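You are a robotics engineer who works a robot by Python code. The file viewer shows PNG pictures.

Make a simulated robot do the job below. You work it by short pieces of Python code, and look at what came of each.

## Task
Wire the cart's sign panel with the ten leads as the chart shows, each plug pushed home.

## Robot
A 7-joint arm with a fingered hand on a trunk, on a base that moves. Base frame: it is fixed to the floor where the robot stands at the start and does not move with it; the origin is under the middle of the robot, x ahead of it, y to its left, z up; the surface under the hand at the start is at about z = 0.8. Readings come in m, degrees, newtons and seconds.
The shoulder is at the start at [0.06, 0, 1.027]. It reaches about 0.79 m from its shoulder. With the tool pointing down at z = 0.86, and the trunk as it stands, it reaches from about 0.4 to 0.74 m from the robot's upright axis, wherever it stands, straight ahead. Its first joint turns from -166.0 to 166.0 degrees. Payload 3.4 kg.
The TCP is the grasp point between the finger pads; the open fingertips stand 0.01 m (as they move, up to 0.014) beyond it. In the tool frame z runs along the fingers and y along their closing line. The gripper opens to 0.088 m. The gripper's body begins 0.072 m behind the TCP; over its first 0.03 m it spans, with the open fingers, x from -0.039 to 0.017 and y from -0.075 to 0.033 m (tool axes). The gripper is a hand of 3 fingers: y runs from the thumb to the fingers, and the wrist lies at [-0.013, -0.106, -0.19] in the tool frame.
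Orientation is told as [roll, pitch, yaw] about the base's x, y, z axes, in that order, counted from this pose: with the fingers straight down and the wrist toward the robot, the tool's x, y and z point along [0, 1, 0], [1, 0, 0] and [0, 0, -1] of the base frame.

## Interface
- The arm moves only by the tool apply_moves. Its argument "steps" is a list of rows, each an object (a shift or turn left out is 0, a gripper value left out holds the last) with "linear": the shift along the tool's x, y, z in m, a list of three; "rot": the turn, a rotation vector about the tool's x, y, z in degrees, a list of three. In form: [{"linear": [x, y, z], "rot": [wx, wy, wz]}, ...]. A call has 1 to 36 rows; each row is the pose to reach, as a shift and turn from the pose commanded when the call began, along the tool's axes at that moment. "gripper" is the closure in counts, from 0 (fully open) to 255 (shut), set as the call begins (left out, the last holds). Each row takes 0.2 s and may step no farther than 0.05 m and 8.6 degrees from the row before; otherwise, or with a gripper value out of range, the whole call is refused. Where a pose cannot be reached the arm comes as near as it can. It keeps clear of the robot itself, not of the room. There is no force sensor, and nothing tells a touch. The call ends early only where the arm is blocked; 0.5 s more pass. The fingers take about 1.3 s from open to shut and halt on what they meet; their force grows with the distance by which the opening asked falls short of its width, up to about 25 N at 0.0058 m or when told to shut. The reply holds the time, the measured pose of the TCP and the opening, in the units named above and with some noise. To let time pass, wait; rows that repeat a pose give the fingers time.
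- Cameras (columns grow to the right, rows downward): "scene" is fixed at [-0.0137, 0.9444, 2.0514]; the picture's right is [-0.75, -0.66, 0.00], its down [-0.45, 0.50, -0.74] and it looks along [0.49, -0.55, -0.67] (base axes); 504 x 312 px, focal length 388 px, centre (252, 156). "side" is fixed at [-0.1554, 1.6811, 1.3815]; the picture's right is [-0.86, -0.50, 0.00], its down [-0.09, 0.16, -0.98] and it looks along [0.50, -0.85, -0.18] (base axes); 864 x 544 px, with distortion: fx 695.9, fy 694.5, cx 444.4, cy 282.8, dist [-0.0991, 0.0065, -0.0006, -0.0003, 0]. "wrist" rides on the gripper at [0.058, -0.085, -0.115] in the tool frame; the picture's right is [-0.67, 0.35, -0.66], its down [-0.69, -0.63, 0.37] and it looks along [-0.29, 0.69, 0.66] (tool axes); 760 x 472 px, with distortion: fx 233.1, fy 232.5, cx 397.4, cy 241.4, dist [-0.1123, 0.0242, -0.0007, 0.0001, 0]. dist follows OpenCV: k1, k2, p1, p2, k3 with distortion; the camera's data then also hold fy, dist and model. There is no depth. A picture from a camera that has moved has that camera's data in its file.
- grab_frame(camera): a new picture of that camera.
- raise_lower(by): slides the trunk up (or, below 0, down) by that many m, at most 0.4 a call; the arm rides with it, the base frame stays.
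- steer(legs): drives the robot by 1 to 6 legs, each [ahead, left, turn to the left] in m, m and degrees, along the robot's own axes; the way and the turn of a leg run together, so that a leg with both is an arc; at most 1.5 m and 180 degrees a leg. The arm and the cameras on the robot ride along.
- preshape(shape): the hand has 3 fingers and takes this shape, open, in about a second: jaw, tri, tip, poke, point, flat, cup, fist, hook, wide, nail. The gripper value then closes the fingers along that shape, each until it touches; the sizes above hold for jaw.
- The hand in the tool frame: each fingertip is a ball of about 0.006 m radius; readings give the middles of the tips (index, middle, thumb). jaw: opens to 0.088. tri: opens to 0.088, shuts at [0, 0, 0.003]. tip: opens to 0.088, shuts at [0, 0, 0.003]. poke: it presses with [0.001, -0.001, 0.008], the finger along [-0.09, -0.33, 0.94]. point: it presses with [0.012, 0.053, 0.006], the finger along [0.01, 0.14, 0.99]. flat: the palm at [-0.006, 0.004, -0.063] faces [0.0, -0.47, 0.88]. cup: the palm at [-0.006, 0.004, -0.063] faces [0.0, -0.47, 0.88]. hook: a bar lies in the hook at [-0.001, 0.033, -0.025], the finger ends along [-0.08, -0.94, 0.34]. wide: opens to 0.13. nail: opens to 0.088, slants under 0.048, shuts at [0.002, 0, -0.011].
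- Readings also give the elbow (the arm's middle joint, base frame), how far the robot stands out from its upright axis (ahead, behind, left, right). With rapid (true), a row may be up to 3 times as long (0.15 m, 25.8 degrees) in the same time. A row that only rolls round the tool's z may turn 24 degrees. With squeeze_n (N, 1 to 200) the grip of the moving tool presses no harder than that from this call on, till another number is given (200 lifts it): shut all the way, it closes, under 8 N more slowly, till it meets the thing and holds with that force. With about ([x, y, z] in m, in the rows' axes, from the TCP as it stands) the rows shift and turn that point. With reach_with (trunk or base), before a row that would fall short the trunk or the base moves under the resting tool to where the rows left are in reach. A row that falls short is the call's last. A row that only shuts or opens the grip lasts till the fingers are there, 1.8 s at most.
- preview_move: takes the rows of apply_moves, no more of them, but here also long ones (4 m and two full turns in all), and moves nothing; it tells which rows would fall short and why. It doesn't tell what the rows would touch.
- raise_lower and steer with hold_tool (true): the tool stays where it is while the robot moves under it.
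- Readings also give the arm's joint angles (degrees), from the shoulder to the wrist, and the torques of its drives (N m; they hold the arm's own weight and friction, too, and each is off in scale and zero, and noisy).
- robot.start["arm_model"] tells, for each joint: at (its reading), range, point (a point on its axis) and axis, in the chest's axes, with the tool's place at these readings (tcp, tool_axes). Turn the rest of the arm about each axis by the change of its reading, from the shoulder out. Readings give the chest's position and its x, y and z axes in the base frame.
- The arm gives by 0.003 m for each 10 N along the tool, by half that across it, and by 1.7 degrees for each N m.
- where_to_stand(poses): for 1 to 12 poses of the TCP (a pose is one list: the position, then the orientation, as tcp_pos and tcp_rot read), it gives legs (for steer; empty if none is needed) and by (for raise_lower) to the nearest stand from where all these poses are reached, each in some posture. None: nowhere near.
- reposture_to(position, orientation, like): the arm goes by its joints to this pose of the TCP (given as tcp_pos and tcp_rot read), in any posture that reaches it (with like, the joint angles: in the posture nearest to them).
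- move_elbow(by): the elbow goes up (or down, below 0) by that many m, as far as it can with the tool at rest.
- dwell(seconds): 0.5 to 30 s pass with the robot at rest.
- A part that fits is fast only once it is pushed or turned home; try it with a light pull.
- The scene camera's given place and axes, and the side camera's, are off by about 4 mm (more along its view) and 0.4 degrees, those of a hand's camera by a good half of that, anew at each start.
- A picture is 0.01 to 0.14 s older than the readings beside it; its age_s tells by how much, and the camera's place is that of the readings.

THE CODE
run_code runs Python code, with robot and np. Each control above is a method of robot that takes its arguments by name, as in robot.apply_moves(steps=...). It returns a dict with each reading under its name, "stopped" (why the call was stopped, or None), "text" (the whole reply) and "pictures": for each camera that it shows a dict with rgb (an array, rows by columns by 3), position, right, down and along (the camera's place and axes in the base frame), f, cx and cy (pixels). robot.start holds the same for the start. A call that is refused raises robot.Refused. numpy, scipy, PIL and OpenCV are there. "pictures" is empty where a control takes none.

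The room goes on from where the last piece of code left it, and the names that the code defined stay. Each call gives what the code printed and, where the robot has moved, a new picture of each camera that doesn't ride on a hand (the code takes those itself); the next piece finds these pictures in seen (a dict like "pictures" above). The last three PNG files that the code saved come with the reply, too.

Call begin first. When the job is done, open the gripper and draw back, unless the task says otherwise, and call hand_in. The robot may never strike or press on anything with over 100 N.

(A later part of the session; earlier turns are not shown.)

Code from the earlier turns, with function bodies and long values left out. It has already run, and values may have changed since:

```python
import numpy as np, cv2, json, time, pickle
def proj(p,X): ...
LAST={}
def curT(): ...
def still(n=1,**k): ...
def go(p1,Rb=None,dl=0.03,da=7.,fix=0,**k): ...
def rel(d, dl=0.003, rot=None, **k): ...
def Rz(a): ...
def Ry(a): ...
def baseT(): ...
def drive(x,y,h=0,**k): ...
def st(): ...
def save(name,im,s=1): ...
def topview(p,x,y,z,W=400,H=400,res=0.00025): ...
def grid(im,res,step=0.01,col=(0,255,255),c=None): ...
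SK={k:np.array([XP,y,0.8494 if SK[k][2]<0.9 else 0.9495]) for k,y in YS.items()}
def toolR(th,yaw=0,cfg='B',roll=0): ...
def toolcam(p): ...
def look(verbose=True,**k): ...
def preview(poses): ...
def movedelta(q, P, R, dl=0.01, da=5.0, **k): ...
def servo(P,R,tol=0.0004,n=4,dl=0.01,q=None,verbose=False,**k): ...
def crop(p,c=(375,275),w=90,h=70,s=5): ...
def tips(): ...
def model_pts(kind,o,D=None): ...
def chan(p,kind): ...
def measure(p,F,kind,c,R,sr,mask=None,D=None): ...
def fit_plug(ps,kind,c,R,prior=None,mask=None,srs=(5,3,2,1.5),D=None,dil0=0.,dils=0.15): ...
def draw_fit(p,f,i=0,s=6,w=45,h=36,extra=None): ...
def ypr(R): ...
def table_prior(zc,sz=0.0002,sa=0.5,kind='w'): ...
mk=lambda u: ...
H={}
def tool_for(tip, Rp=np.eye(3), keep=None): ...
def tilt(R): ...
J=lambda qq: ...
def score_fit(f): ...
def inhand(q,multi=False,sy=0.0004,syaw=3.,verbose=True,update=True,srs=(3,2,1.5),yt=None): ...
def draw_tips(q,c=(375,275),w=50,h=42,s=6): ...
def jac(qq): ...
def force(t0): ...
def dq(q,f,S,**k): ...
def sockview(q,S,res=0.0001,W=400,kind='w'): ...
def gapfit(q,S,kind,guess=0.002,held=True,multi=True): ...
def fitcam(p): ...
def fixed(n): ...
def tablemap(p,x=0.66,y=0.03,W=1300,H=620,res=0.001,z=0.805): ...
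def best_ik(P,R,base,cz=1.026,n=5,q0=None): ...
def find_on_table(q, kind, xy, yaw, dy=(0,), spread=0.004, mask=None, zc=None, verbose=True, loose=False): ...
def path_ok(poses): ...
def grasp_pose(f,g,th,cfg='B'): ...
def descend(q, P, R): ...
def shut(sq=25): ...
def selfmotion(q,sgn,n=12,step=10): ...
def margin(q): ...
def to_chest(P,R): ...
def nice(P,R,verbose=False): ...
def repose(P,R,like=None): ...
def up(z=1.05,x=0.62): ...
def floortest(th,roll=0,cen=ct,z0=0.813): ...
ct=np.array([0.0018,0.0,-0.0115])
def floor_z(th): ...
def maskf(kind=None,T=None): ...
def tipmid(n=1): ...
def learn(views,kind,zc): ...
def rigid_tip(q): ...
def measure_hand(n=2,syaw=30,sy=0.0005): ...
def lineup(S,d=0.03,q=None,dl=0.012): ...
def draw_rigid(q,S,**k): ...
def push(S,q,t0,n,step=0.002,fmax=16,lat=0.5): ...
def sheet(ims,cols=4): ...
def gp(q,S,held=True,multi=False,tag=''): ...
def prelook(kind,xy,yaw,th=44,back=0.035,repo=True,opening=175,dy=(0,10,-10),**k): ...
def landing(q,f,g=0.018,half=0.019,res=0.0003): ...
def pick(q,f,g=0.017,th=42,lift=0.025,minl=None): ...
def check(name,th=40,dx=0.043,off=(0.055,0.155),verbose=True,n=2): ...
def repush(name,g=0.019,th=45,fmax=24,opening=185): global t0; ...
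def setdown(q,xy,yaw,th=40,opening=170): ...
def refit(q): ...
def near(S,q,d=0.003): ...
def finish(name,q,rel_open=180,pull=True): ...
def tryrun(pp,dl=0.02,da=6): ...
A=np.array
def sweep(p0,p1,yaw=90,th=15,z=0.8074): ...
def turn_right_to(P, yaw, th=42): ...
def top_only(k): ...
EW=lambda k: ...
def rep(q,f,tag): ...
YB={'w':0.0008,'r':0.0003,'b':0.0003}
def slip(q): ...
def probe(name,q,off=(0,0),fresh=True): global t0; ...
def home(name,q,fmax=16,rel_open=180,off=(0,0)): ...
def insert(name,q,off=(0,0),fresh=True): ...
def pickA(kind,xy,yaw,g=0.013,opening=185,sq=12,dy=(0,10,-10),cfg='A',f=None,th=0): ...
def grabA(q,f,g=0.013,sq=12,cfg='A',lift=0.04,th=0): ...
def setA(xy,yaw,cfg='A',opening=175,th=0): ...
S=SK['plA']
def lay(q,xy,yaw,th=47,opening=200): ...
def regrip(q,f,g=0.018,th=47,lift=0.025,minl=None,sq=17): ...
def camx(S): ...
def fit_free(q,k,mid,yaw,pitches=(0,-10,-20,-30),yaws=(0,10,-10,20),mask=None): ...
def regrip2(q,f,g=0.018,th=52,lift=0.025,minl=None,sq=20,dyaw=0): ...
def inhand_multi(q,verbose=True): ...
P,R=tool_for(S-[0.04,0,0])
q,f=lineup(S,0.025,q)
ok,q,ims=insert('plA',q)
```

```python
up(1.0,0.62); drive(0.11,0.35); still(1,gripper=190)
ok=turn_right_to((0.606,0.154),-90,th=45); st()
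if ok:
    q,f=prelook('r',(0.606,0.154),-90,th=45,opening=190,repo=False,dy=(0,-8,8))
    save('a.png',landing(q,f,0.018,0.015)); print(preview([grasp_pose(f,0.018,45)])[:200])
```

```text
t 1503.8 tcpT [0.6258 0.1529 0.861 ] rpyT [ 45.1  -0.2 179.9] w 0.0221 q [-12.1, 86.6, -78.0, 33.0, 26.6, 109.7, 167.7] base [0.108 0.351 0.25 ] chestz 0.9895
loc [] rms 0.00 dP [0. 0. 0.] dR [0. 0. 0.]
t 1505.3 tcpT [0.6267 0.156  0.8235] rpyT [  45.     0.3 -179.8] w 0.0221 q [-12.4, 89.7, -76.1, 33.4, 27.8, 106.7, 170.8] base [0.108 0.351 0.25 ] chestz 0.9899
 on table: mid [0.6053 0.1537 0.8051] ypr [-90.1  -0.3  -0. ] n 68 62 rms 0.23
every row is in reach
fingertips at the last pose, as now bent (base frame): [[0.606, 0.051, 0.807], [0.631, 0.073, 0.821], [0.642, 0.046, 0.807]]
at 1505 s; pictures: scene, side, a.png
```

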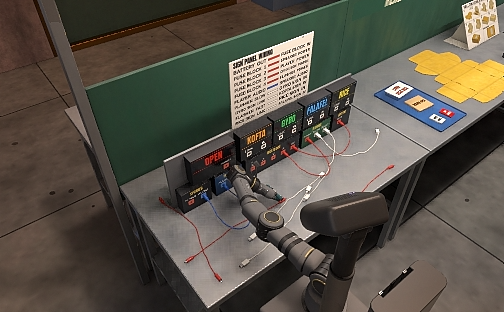

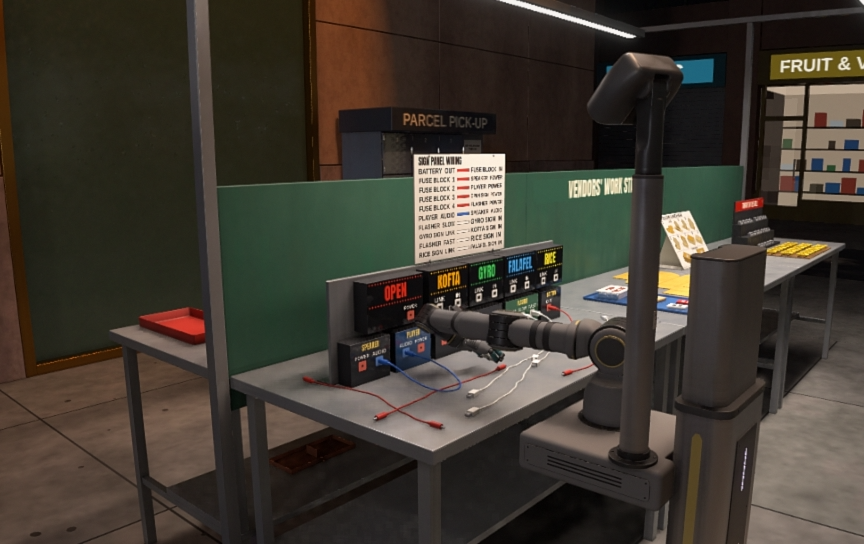

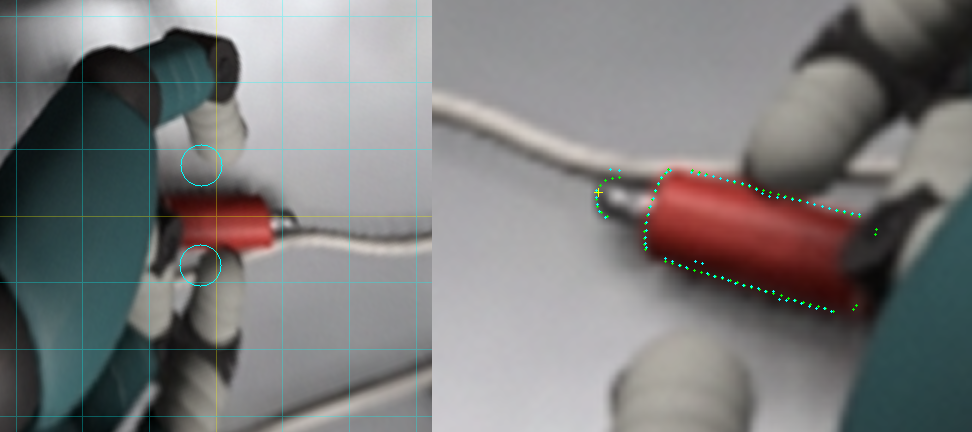

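```python
q,f,ims=pick(q,f,g=0.018,th=45,lift=0.025)
save('a.png',np.hstack(ims)); q=look(False); save('b.png',q['rgb'],1.3); st()
```

```text
at grasp, off by [-0.4  0.5  3.1] 0
 on table: mid [0.5985 0.1526 0.8054] ypr [-105.1   -0.7   -1.1] n 62 51 rms 0.30
 plug tip [0.6096 0.13   0.8375] ypr [-85.2 -14.1  -3.1] grip [  1.9  -1.8 -11.1] n 56 56 rms 0.15 dil -0.09
 width 0.0059 tips [  3.7   7.7 -10.    1.4 -12.2 -11.3] pinch in plug frame [-17.2   0.4  -0. ]
t 1518.4 tcpT [0.6052 0.1504 0.8214] rpyT [  44.9    0.3 -179.7] w 0.0059 q [-20.9, 87.6, -75.7, 51.0, 26.5, 98.7, 167.1] base [0.108 0.351 0.25 ] chestz 0.9898
at 1518 s; pictures: scene, side, a.png, b.png
```

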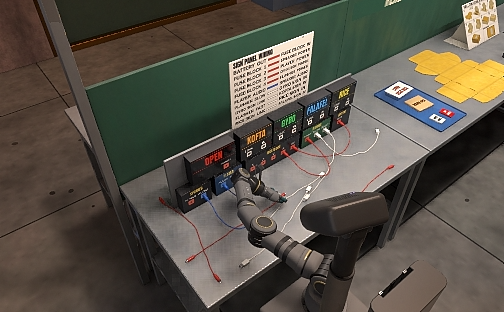

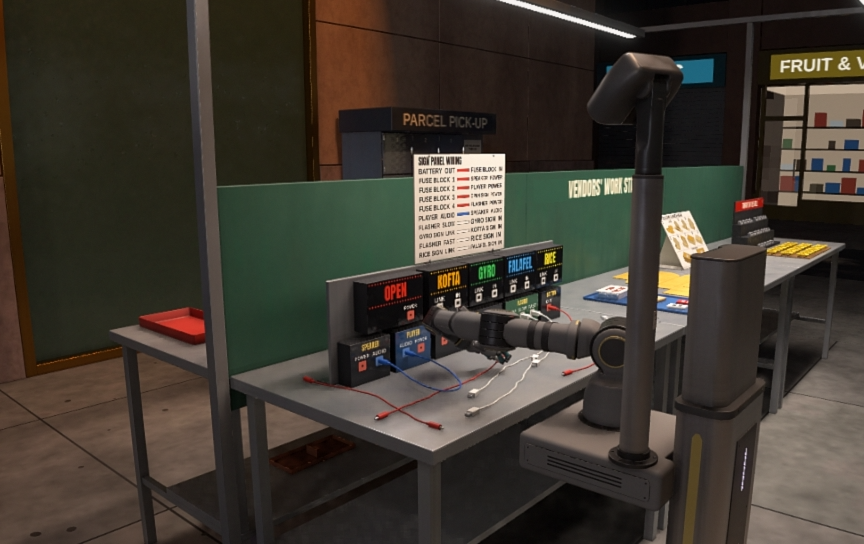

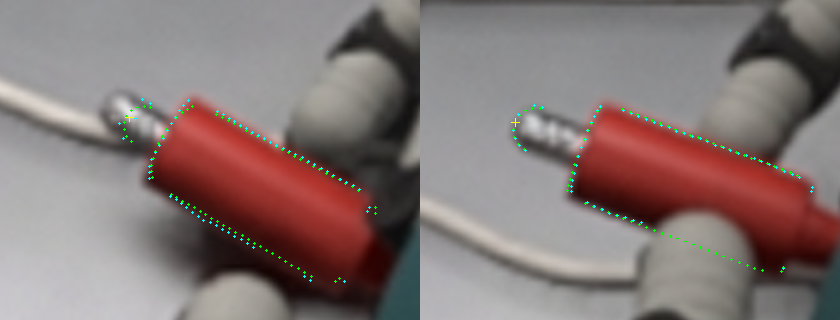

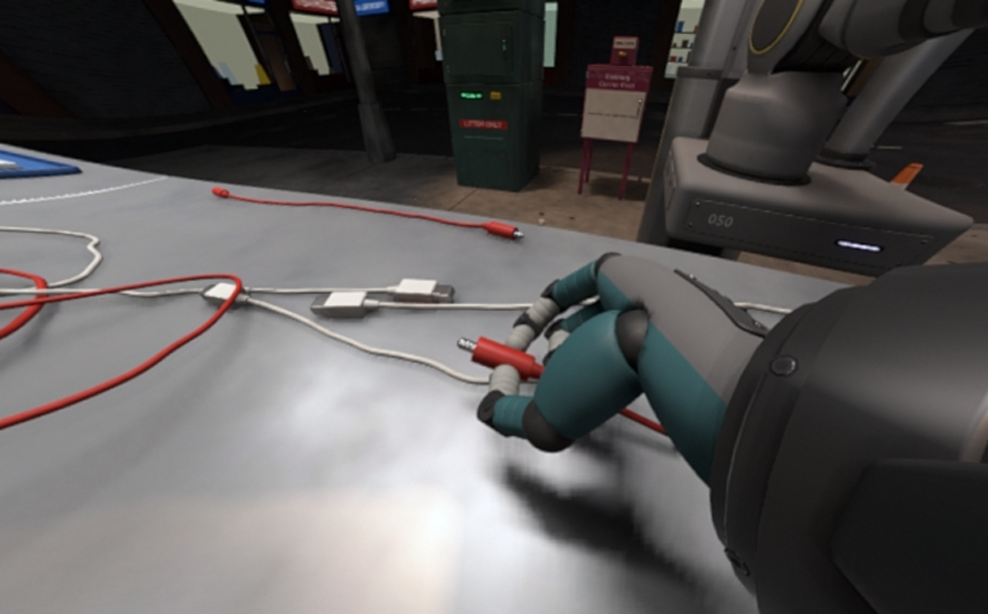

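```python
def pivot(xy,yaw,th=52,z=0.8076,sq=17):
    pm=lambda:(tips()[0]+tips()[2])/2
    R=toolR(th-8,yaw); c_=pm()*[1,0,1]; G=A([xy[0],xy[1],z])
    go(G+[0,0,0.015]-R@c_,R,dl=0.012); still(1,gripper=255,squeeze_n=9); q=look(False)
    R=toolR(th,yaw); q=servo(G+[0,0,0.007]-R@c_,R,q=q,n=2,tol=0.0006); movedelta(q,G-R@c_,R,dl=0.002); q=look(False)
    print(' pinch at',q['tcp']+q['R']@c_,len(q['nob'])); still(2,gripper=255,squeeze_n=sq); rel([0,0,0.02],0.005)
    q=look(False); H['ys']=[tipmid()[1]]; H['yt']=float(np.mean(H['ys']))+YB[H['kind']]; f=inhand_multi(q,False); print(' tilt',tilt(tool_for(SK['f1'])[1]).round(1),'g',H['g'],f['n'],f['inl'],f['rms'],'pinch',(f['R'].T@(pm()-f['c'])*1000).round(1))
    return q,f
print(ct, tips())
ok=tryrun([(A((0.63,0.15,0.835)),toolR(45,-75)),(A((0.67,0.15,0.835)),toolR(44,-50))],dl=0.012)
q,f=pivot((0.67,0.15),-50); save('a.png',draw_fit(f['p'],f)); st()
```

```text
[ 0.0018  0.     -0.0115] [[ 0.0037  0.0077 -0.01  ]
 [-0.0068 -0.002  -0.0496]
 [ 0.0014 -0.0122 -0.0113]]
 pinch at [0.6704 0.1491 0.8079] 3
 tilt 42.4 g 0.017207057910336065 60 59 0.14022488952069123 pinch [-17.2   1.   -0. ]
t 1530.4 tcpT [0.6731 0.144  0.8178] rpyT [  52.3    0.5 -140.1] w 0.0064 q [-39.8, 91.6, -79.5, 77.4, 28.1, 55.1, 147.5] base [0.108 0.351 0.25 ] chestz 0.9954
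at 1530 s; pictures: scene, side, a.png
```

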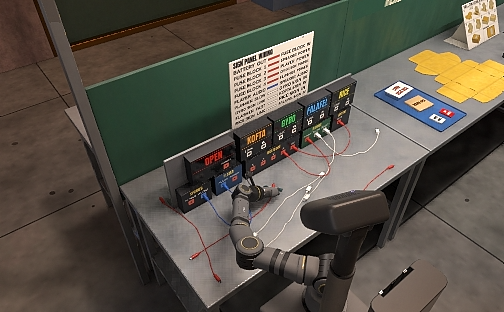

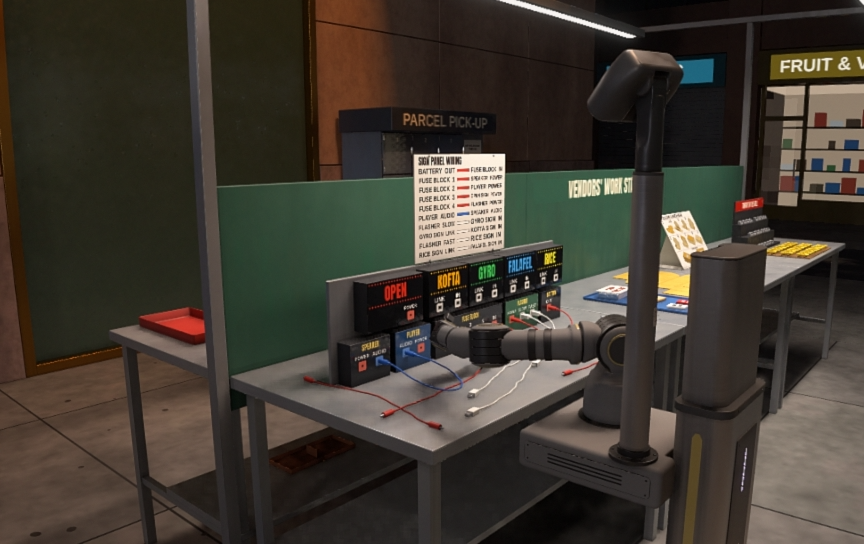

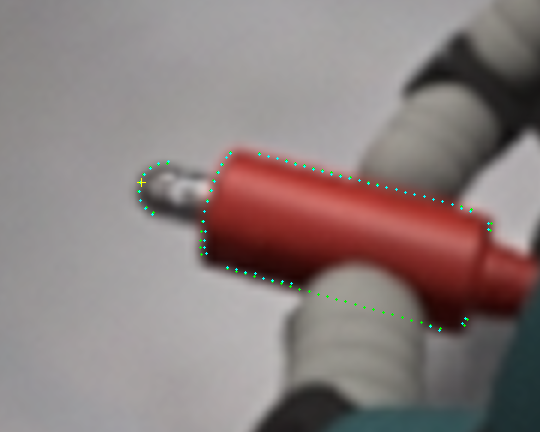

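```python
def approach(name,via=None,by=0.11,d=0.03):
    S=SK[name]
    ok=tryrun((via or [])+[(A((0.70,curT()[0][1],S[2]+0.012)),toolR(42,0))],dl=0.012)
    if not ok: return None,None
    b=baseT()
    if abs(b[1]-S[1]-by)>0.02 or b[0]<0.095: drive(0.11,S[1]+by,hold_tool=True)
    ok=tryrun([(A((0.715,S[1],S[2]+0.005)),toolR(42,0))],dl=0.012)
    q=look(False); H['ys'].append(tipmid()[1]); H['yt']=float(np.mean(H['ys'][-6:]))+YB[H['kind']]
    f=inhand_multi(q,False) if H['kind']!='w' else inhand(q,multi=True,sy=0.0005,syaw=30)
    ims=[draw_fit(f['p'],f,s=5,w=42,h=32)]; print(' cam clearance %.3f'%camx(S))
    if camx(S)<0.024: return q,ims
    q,f=lineup(S,d,q); ims+=[draw_fit(f['p'],f,s=5,w=42,h=32),sockview(q,S,W=320,kind=H['kind'])]; st(); print(' cam clearance %.3f'%camx(S))
    return q,ims
q,ims=approach('f1',[(A((0.68,0.15,0.86)),toolR(44,-35))]); save('a.png',np.hstack(ims))
```

```text
cam clearance 0.035
 plug tip [0.7708 0.1587 0.8485] ypr [ 0.1 -0.3 -9.1] grip [  2.3  -1.6 -10.3] n 59 59 rms 0.13 dil -0.12
 tilt 37.0 rpy [ 37.   -0.  -91.1] tips [ 0.0028  0.0072 -0.0097  0.001  -0.0122 -0.0106]
t 1539.5 tcpT [0.747  0.1571 0.8382] rpyT [ 37.5   0.  -90.8] w 0.0064 q [-42.4, 65.0, -63.6, 89.8, 25.4, 20.7, 97.4] base [ 0.107  0.271 -0.45 ] chestz 0.9949
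 cam clearance 0.034
at 1540 s; pictures: scene, side, a.png
```

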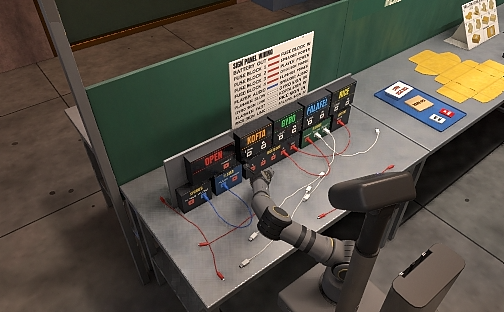

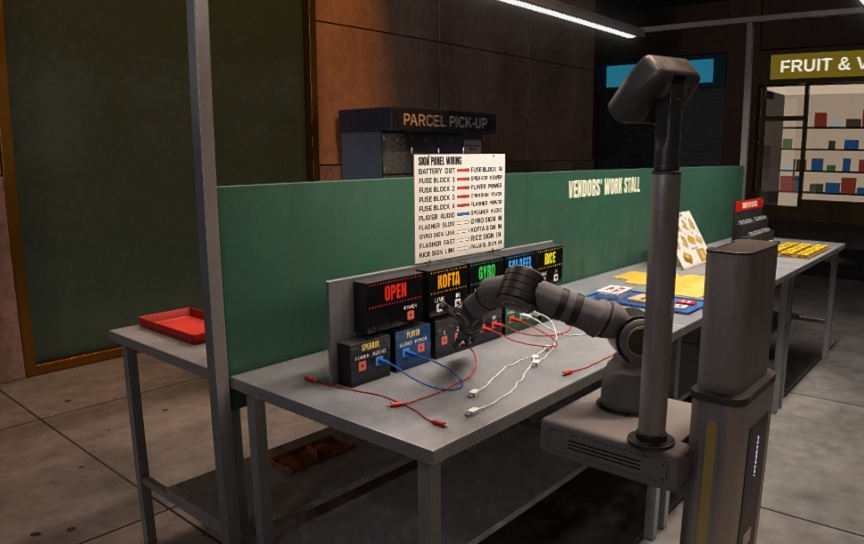

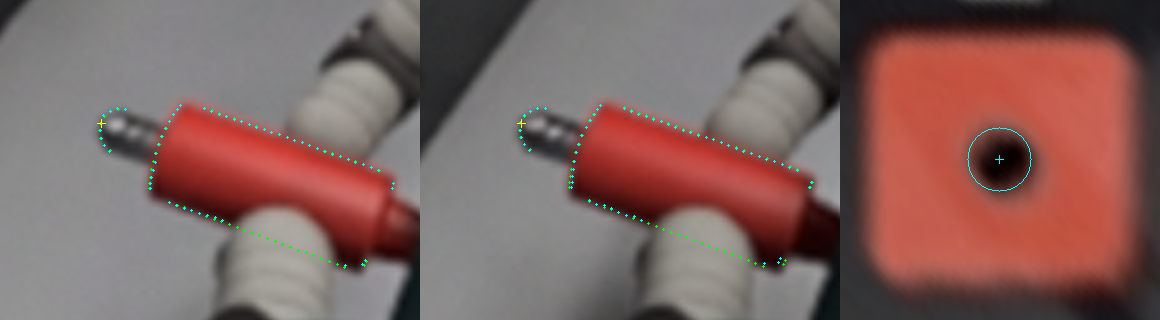

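```python
ok,q,ims=insert('f1',q); save('a.png',np.hstack(ims)); st()
if ok:
    up(1.0,0.62); ps=fixed('scene'); save('b.png',tablemap(ps,0.68,0.3,900,600,0.001))
```

```text
refit: side shift 0.10 mm, along sight 0.43 51
 near [-3.7  0.6  0.4] ['f1', 'f2', 'kL', 'kI']
 probe (-1.8 0.0 0.1):0 (-0.9 0.1 -0.4):-0 (-0.0 0.2 0.3):-0 (0.7 -0.2 -0.1):1 (2.1 -0.0 -0.3):2 (3.1 0.5 0.0):2 | slip [-0.9 -0.5  0.1] [ 0.  -1.1  0.4] 46 ['kL', 'kI']
 depth:force 4.5:4 5.6:6 6.3:7 7.9:10 8.3:12 11.6:9 11.9:12 13.1:14 14.5:17 lat [0.9 0.4] [17.  -1.   0.3]
 gap -0.17 [ 0.4 -0.4  0. ] 37 33
 pull [-3.1  1.9 -0.2] gap 0.34 36; push [15.4 -1.1 -0.4] gap 0.32 31; released: gap 0.95 [-2.2 -4.3  0.1] 46 43 2
f1 gap [1.28, 1.28] [-0.8 -4.7  0. ] 63 61 ['f2', 'kL', 'kI', 'gL']
HOME
t 1592.3 tcpT [0.7569 0.093  0.8856] rpyT [ 39.9  -0.1 -89.6] w 0.0263 q [-31.5, 56.8, -60.4, 87.1, 24.3, 17.4, 87.2] base [ 0.107  0.271 -0.45 ] chestz 0.9958
at 1596 s; pictures: scene, side, a.png, b.png
```

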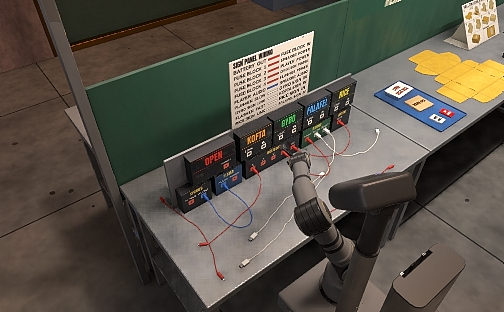

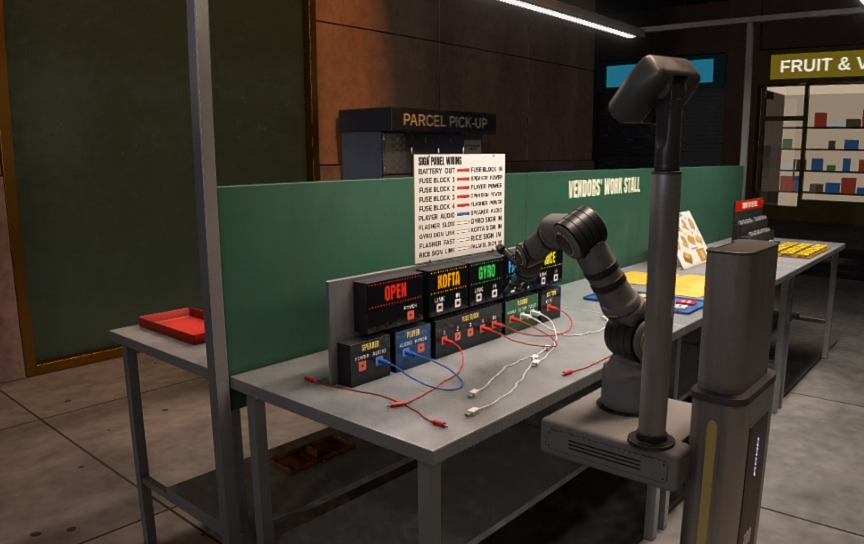

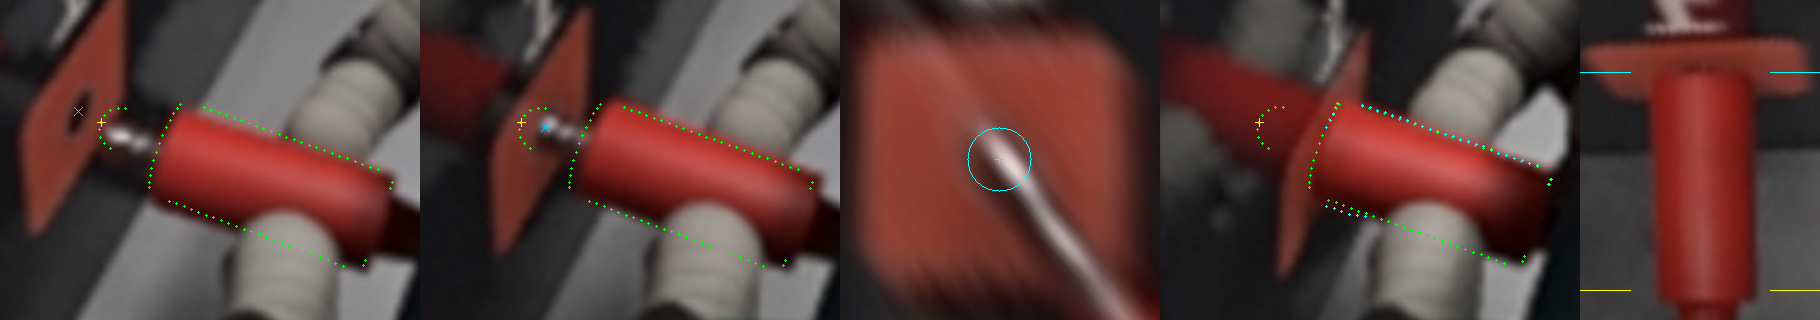

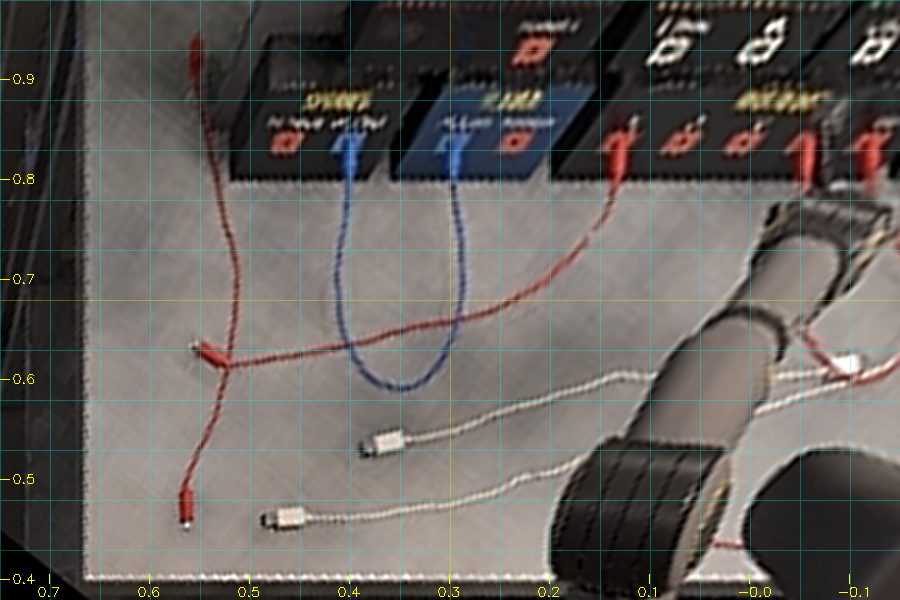

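```python
drive(0.05,0.52)
q,f=prelook('r',(0.627,0.54),55,th=42,opening=190,loose=True)
save('a.png',landing(q,f,0.018,0.015))
```

```text
loc ['spkP', 'plP', 'open', 'kL'] rms 0.05 dP [0.5 0.5 1.2] dR [-0.01  0.06  0.13]
t 1605.3 tcpT [0.6094 0.5508 0.8234] rpyT [ 41.9   0.1 -35.1] w 0.0227 q [21.2, 29.0, 19.3, 122.9, -7.6, -22.9, 49.5] base [0.05  0.517 0.25 ] chestz 0.9943
 on table: mid [0.6242 0.5395 0.8066] ypr [59.8  1.   0.2] n 71 71 rms 0.12
at 1605 s; pictures: scene, side, a.png
```

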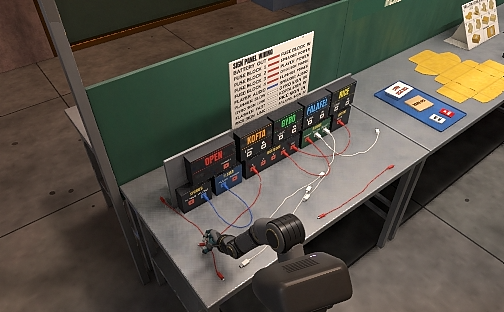

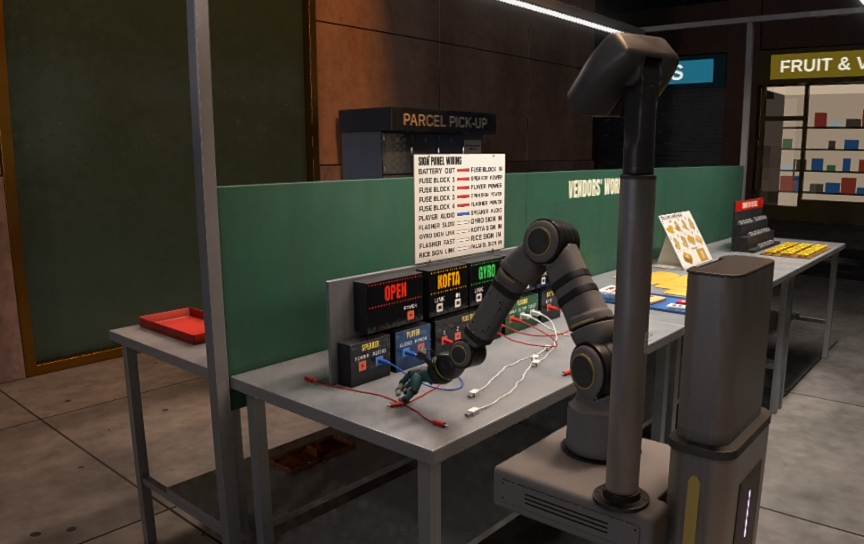

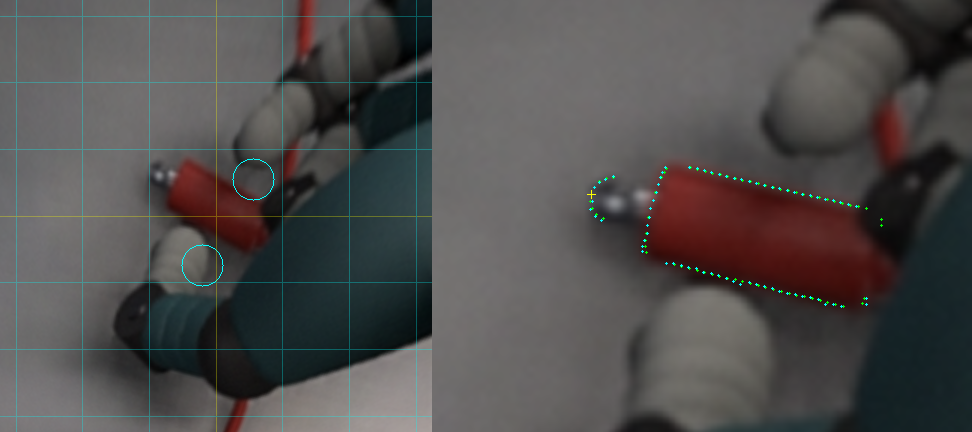

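```python
q,f,ims0=pick(q,f,g=0.018,th=42)
if f['inl']>35:
    q,ims=approach('spkP',[(A((0.66,0.50,0.85)),toolR(42,35))],by=0.09); save('a.png',np.hstack(ims0+ims))
else: save('a.png',np.hstack(ims0))
```

```text
at grasp, off by [ 0.8 -1.   2. ] 4
 on table: mid [0.6237 0.542  0.8058] ypr [64.5  0.2  0.4] n 58 51 rms 0.24
 plug tip [0.6233 0.5473 0.8406] ypr [ 64.7 -16.    3.1] grip [ -8.8  -2.6 -24.2] n 19 12 rms 0.37 dil -0.05
 width 0.0001 tips [  3.7   0.6 -10.8   1.3  -6.7 -11.8] pinch in plug frame [-2.2 -1.4 -6.5]
at 1619 s; pictures: scene, side, a.png
```

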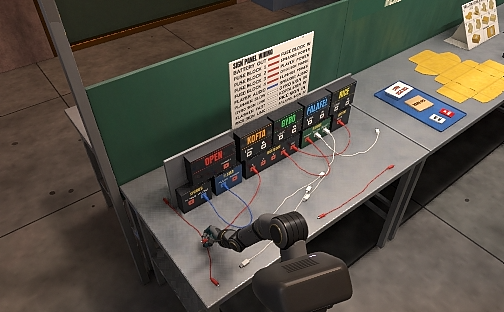

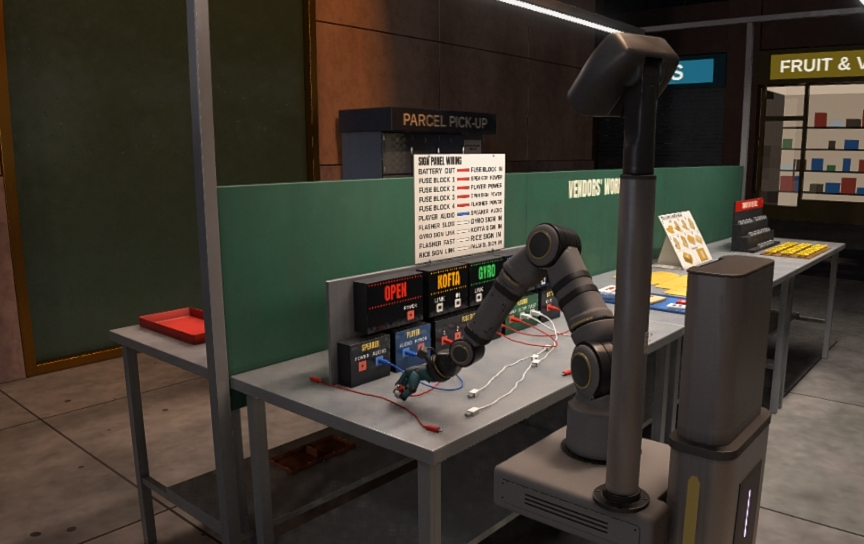

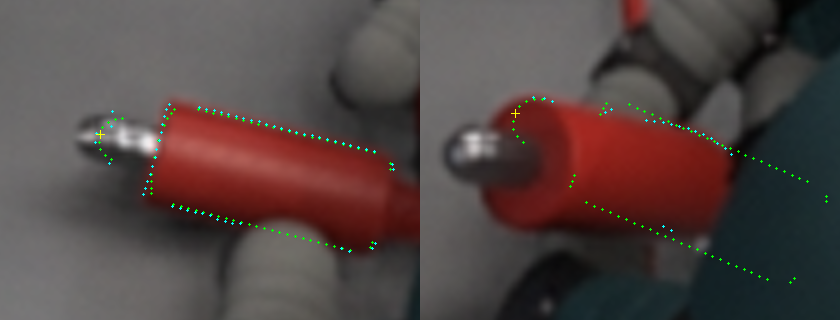

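```python
q=look(); save('a.png',crop(q,(385,265),130,100,4)); print(tips())
pd=fixed('side'); u=proj(pd,A([0.62,0.54,0.83])).astype(int); save('b.png',pd['rgb'][u[1]-50:u[1]+50,u[0]-90:u[0]+70],6)
```

```text
loc ['spkP', 'plP', 'open', 'kL'] rms 0.05 dP [0.6 0.1 0. ] dR [-0.03  0.1   0.08]
[[ 0.0037  0.0006 -0.0108]
 [-0.0072 -0.0021 -0.0489]
 [ 0.0013 -0.0067 -0.0118]]
at 1620 s; pictures: scene, side, a.png, b.png
```

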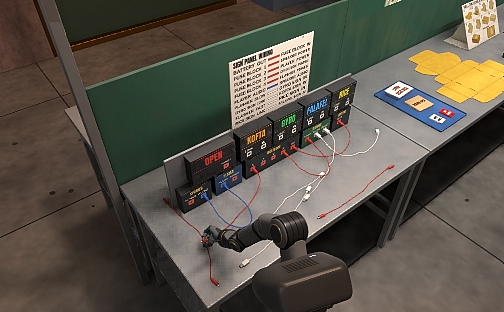

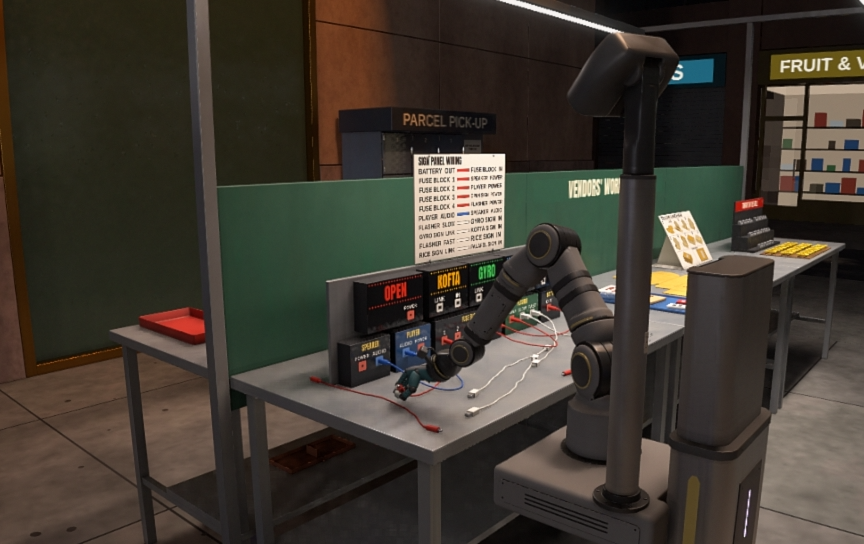

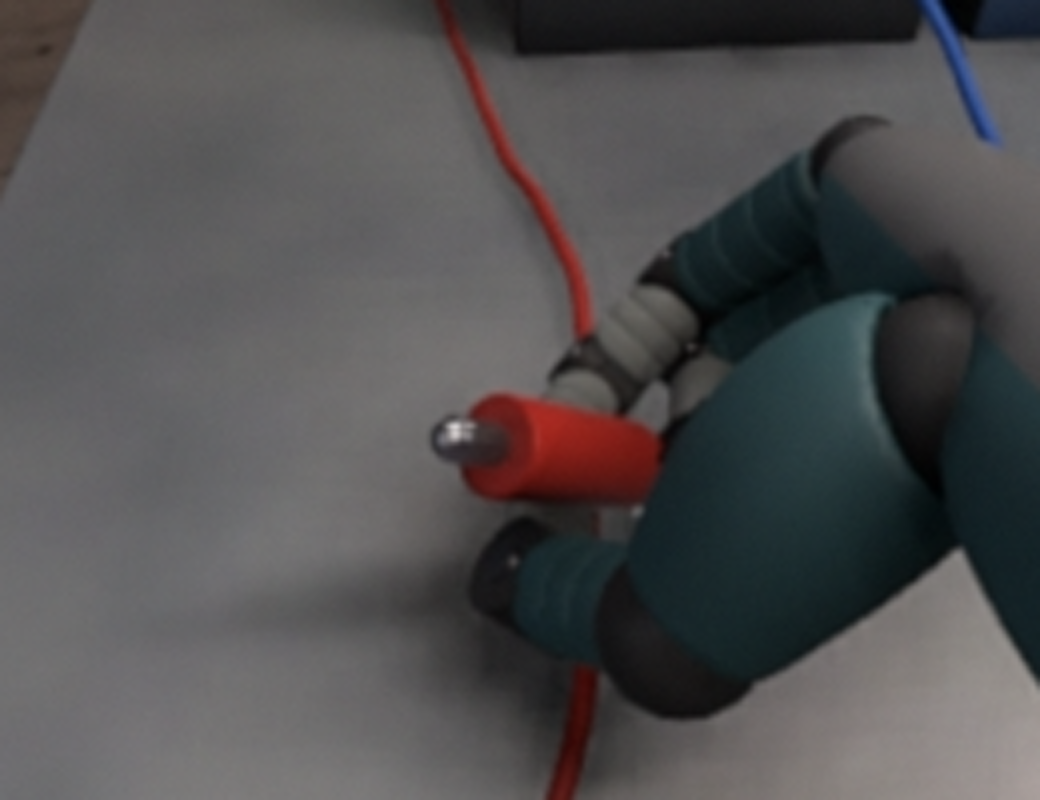

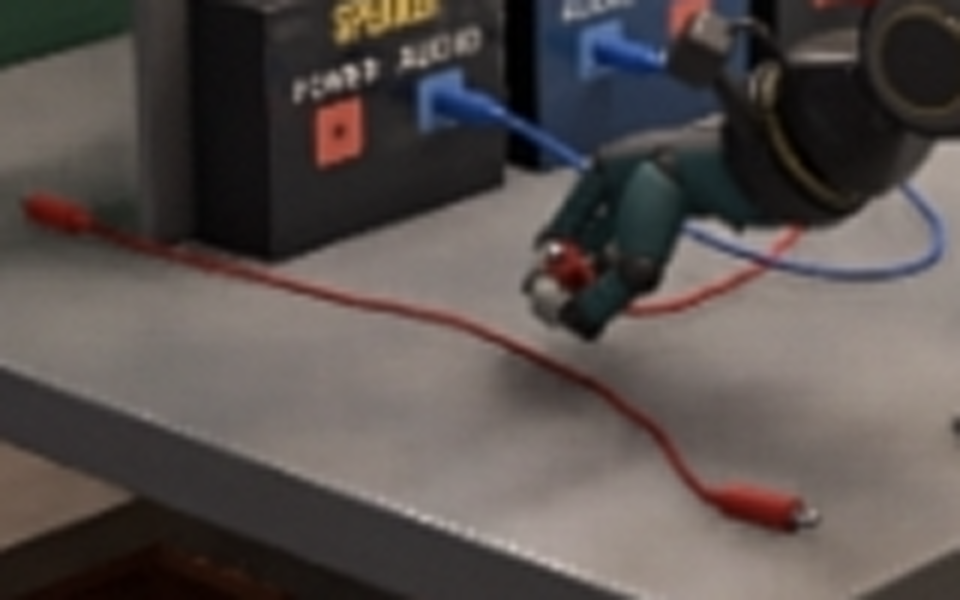

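```python
R=toolR(36,55); G=A([0.665,0.475,0.83])
go(G-R@ct,R,dl=0.008); q=look(False); G[2]=0.809; q=servo(G+[0,0,0.006]-R@ct,R,q=q,n=1); movedelta(q,G-R@ct,R,dl=0.003)
still(3,gripper=165); rel([0,0,0.035],0.005); q=look(); save('a.png',grid(topview(q,0.665,0.475,0.803,600,600,0.0004),0.0004,0.02))
```

```text
loc ['spkP', 'plP', 'open', 'kL', 'kI'] rms 0.05 dP [ 1.4 -0.5  0.5] dR [0.04 0.06 0.13]
at 1629 s; pictures: scene, side, a.png
```

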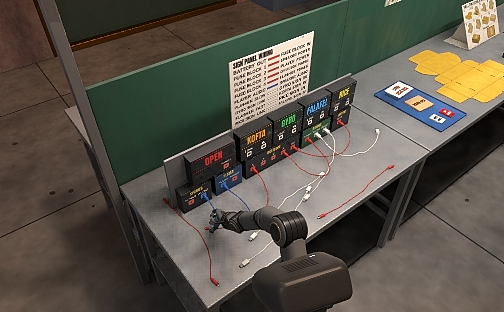

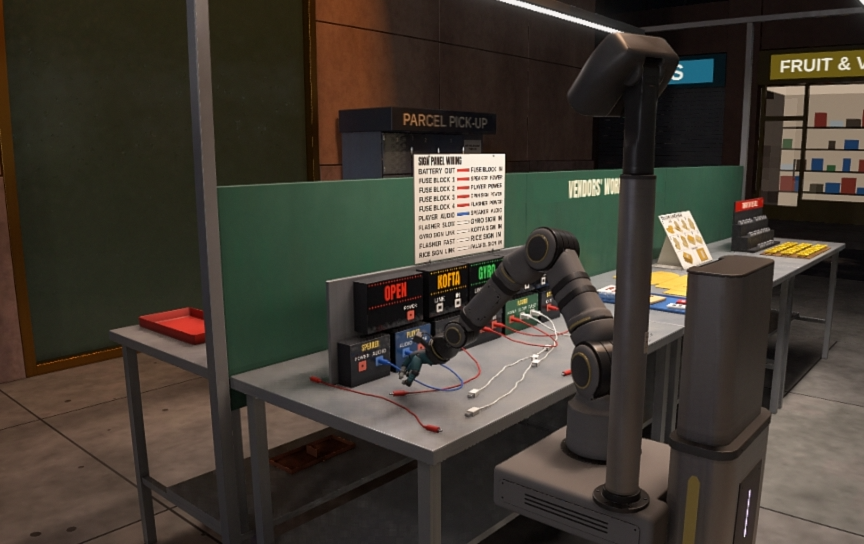

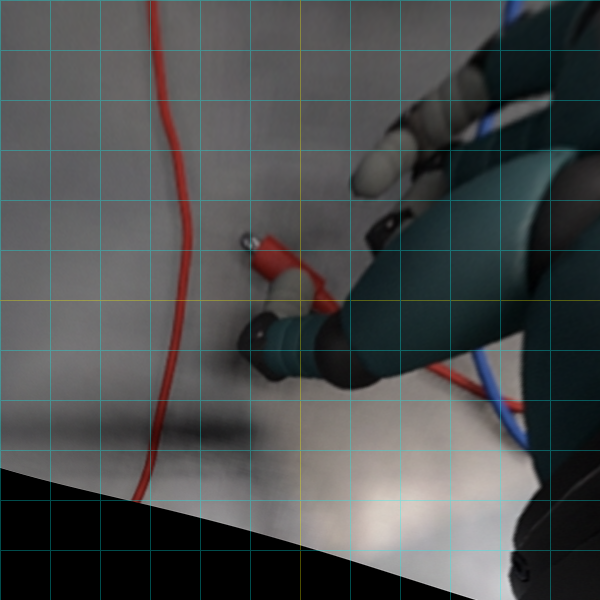

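```python
q,f=prelook('r',(0.676,0.481),52,th=40,opening=190,repo=False)
im0=landing(q,f,0.018,0.015)
q,f,ims0=pick(q,f,g=0.018,th=40)
save('a.png',im0); save('b.png',np.hstack(ims0))
```

```text
loc ['spkP', 'plP', 'open', 'kL', 'kI'] rms 0.06 dP [ 0.1  0.  -0.2] dR [-0.05  0.14  0.02]
t 1629.9 tcpT [0.6625 0.4947 0.8249] rpyT [ 40.1   0.1 -37.9] w 0.0222 q [23.1, 35.8, 16.0, 108.2, -16.5, -14.2, 55.5] base [0.05  0.517 0.25 ] chestz 0.9947
 on table: mid [0.6748 0.4803 0.8048] ypr [51.3 -1.1  0. ] n 72 71 rms 0.19
 at grasp, off by [-0.2 -0.2  0.3] 5
 on table: mid [0.6718 0.4814 0.8056] ypr [46.1 -0.1 -0. ] n 59 59 rms 0.12
 plug tip [0.6884 0.4977 0.8338] ypr [47.8 -2.7 -0. ] grip [  0.6  -3.1 -12.2] n 59 59 rms 0.11 dil -0.02
 width 0.0075 tips [  3.2   6.6 -10.9   2.2 -14.1 -11.4] pinch in plug frame [-15.7   0.8   0.5]
at 1641 s; pictures: scene, side, a.png, b.png
```

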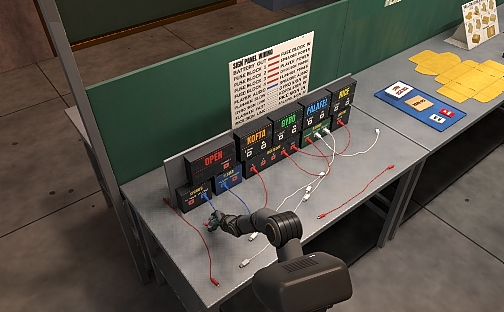

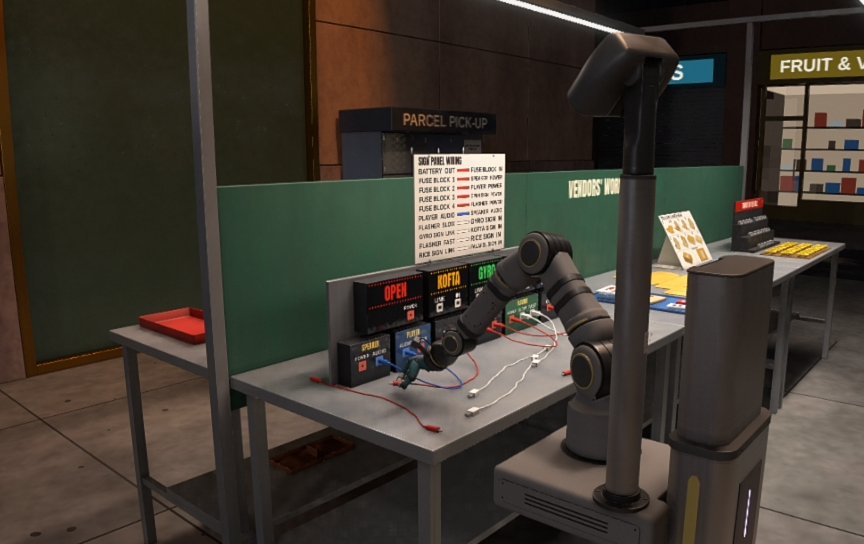

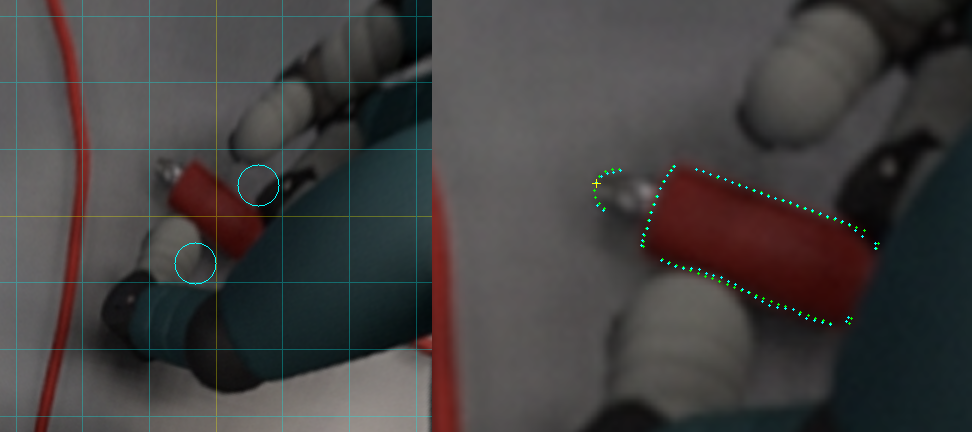

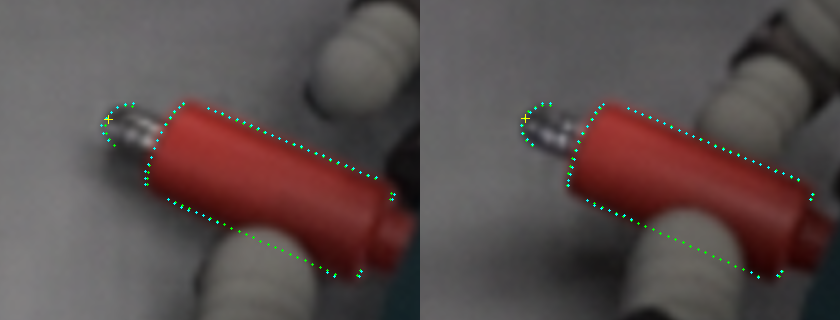

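```python
q,ims=approach('spkP',[(A((0.69,0.48,0.85)),toolR(42,25))],by=0.08); save('a.png',np.hstack(ims)); print(q['nob'])
```

```text
cam clearance 0.023
['spkP', 'open']
at 1648 s; pictures: scene, side, a.png
```

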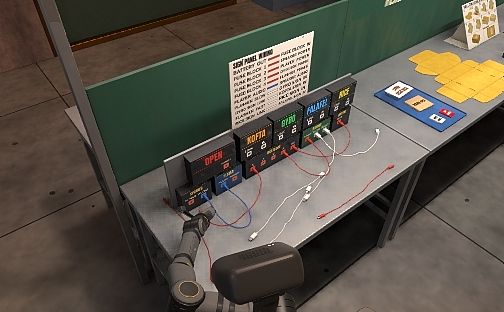

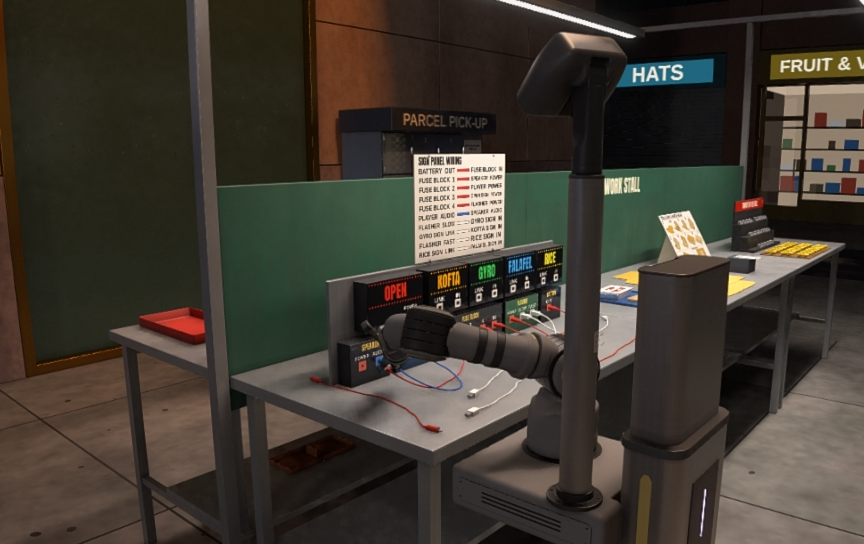

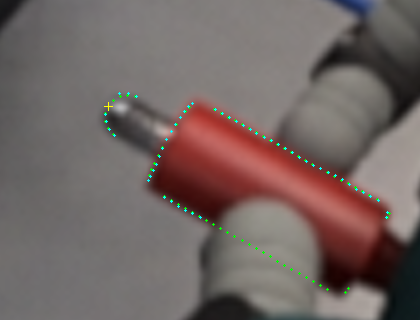

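```python
S=SK['spkP']; q,f=lineup(S,0.03,q); ims=[draw_fit(f['p'],f,s=5,w=42,h=32)]; q,f=lineup(S,0.025,q); ims+=[draw_fit(f['p'],f,s=5,w=42,h=32),sockview(q,S,W=320,kind='r')]
save('a.png',np.hstack(ims)); save('b.png',q['rgb'],1.3); st(); print(q['nob'],LAST['elbow'] if 'elbow' in LAST else list(LAST.keys()))
```

```text
plug tip [0.7714 0.4809 0.8485] ypr [ 2.  -0.5 -9.3] grip [ 1.8 -2.8 -8.6] n 47 47 rms 0.15 dil 0.01
 tilt 28.1 rpy [ 28.1   0.  -87.8] tips [ 0.003   0.0062 -0.0096  0.0033 -0.0114 -0.0116]
 plug tip [0.7764 0.4795 0.8498] ypr [ 0.3 -0.2 -9.3] grip [ 1.7 -2.4 -8.2] n 46 46 rms 0.14 dil 0.02
 tilt 28.3 rpy [ 28.3   0.  -88. ] tips [ 0.003   0.0062 -0.0096  0.0019 -0.0109 -0.0109]
t 1652.3 tcpT [0.7521 0.4773 0.8426] rpyT [ 28.2  -0.1 -88. ] w 0.0046 q [-46.2, 76.1, -77.1, 82.2, 48.4, 39.4, 78.6] base [0.111 0.557 0.05 ] chestz 0.9957
['spkP'] [0.4942, 0.6389, 1.0498]
at 1652 s; pictures: scene, side, a.png, b.png
```

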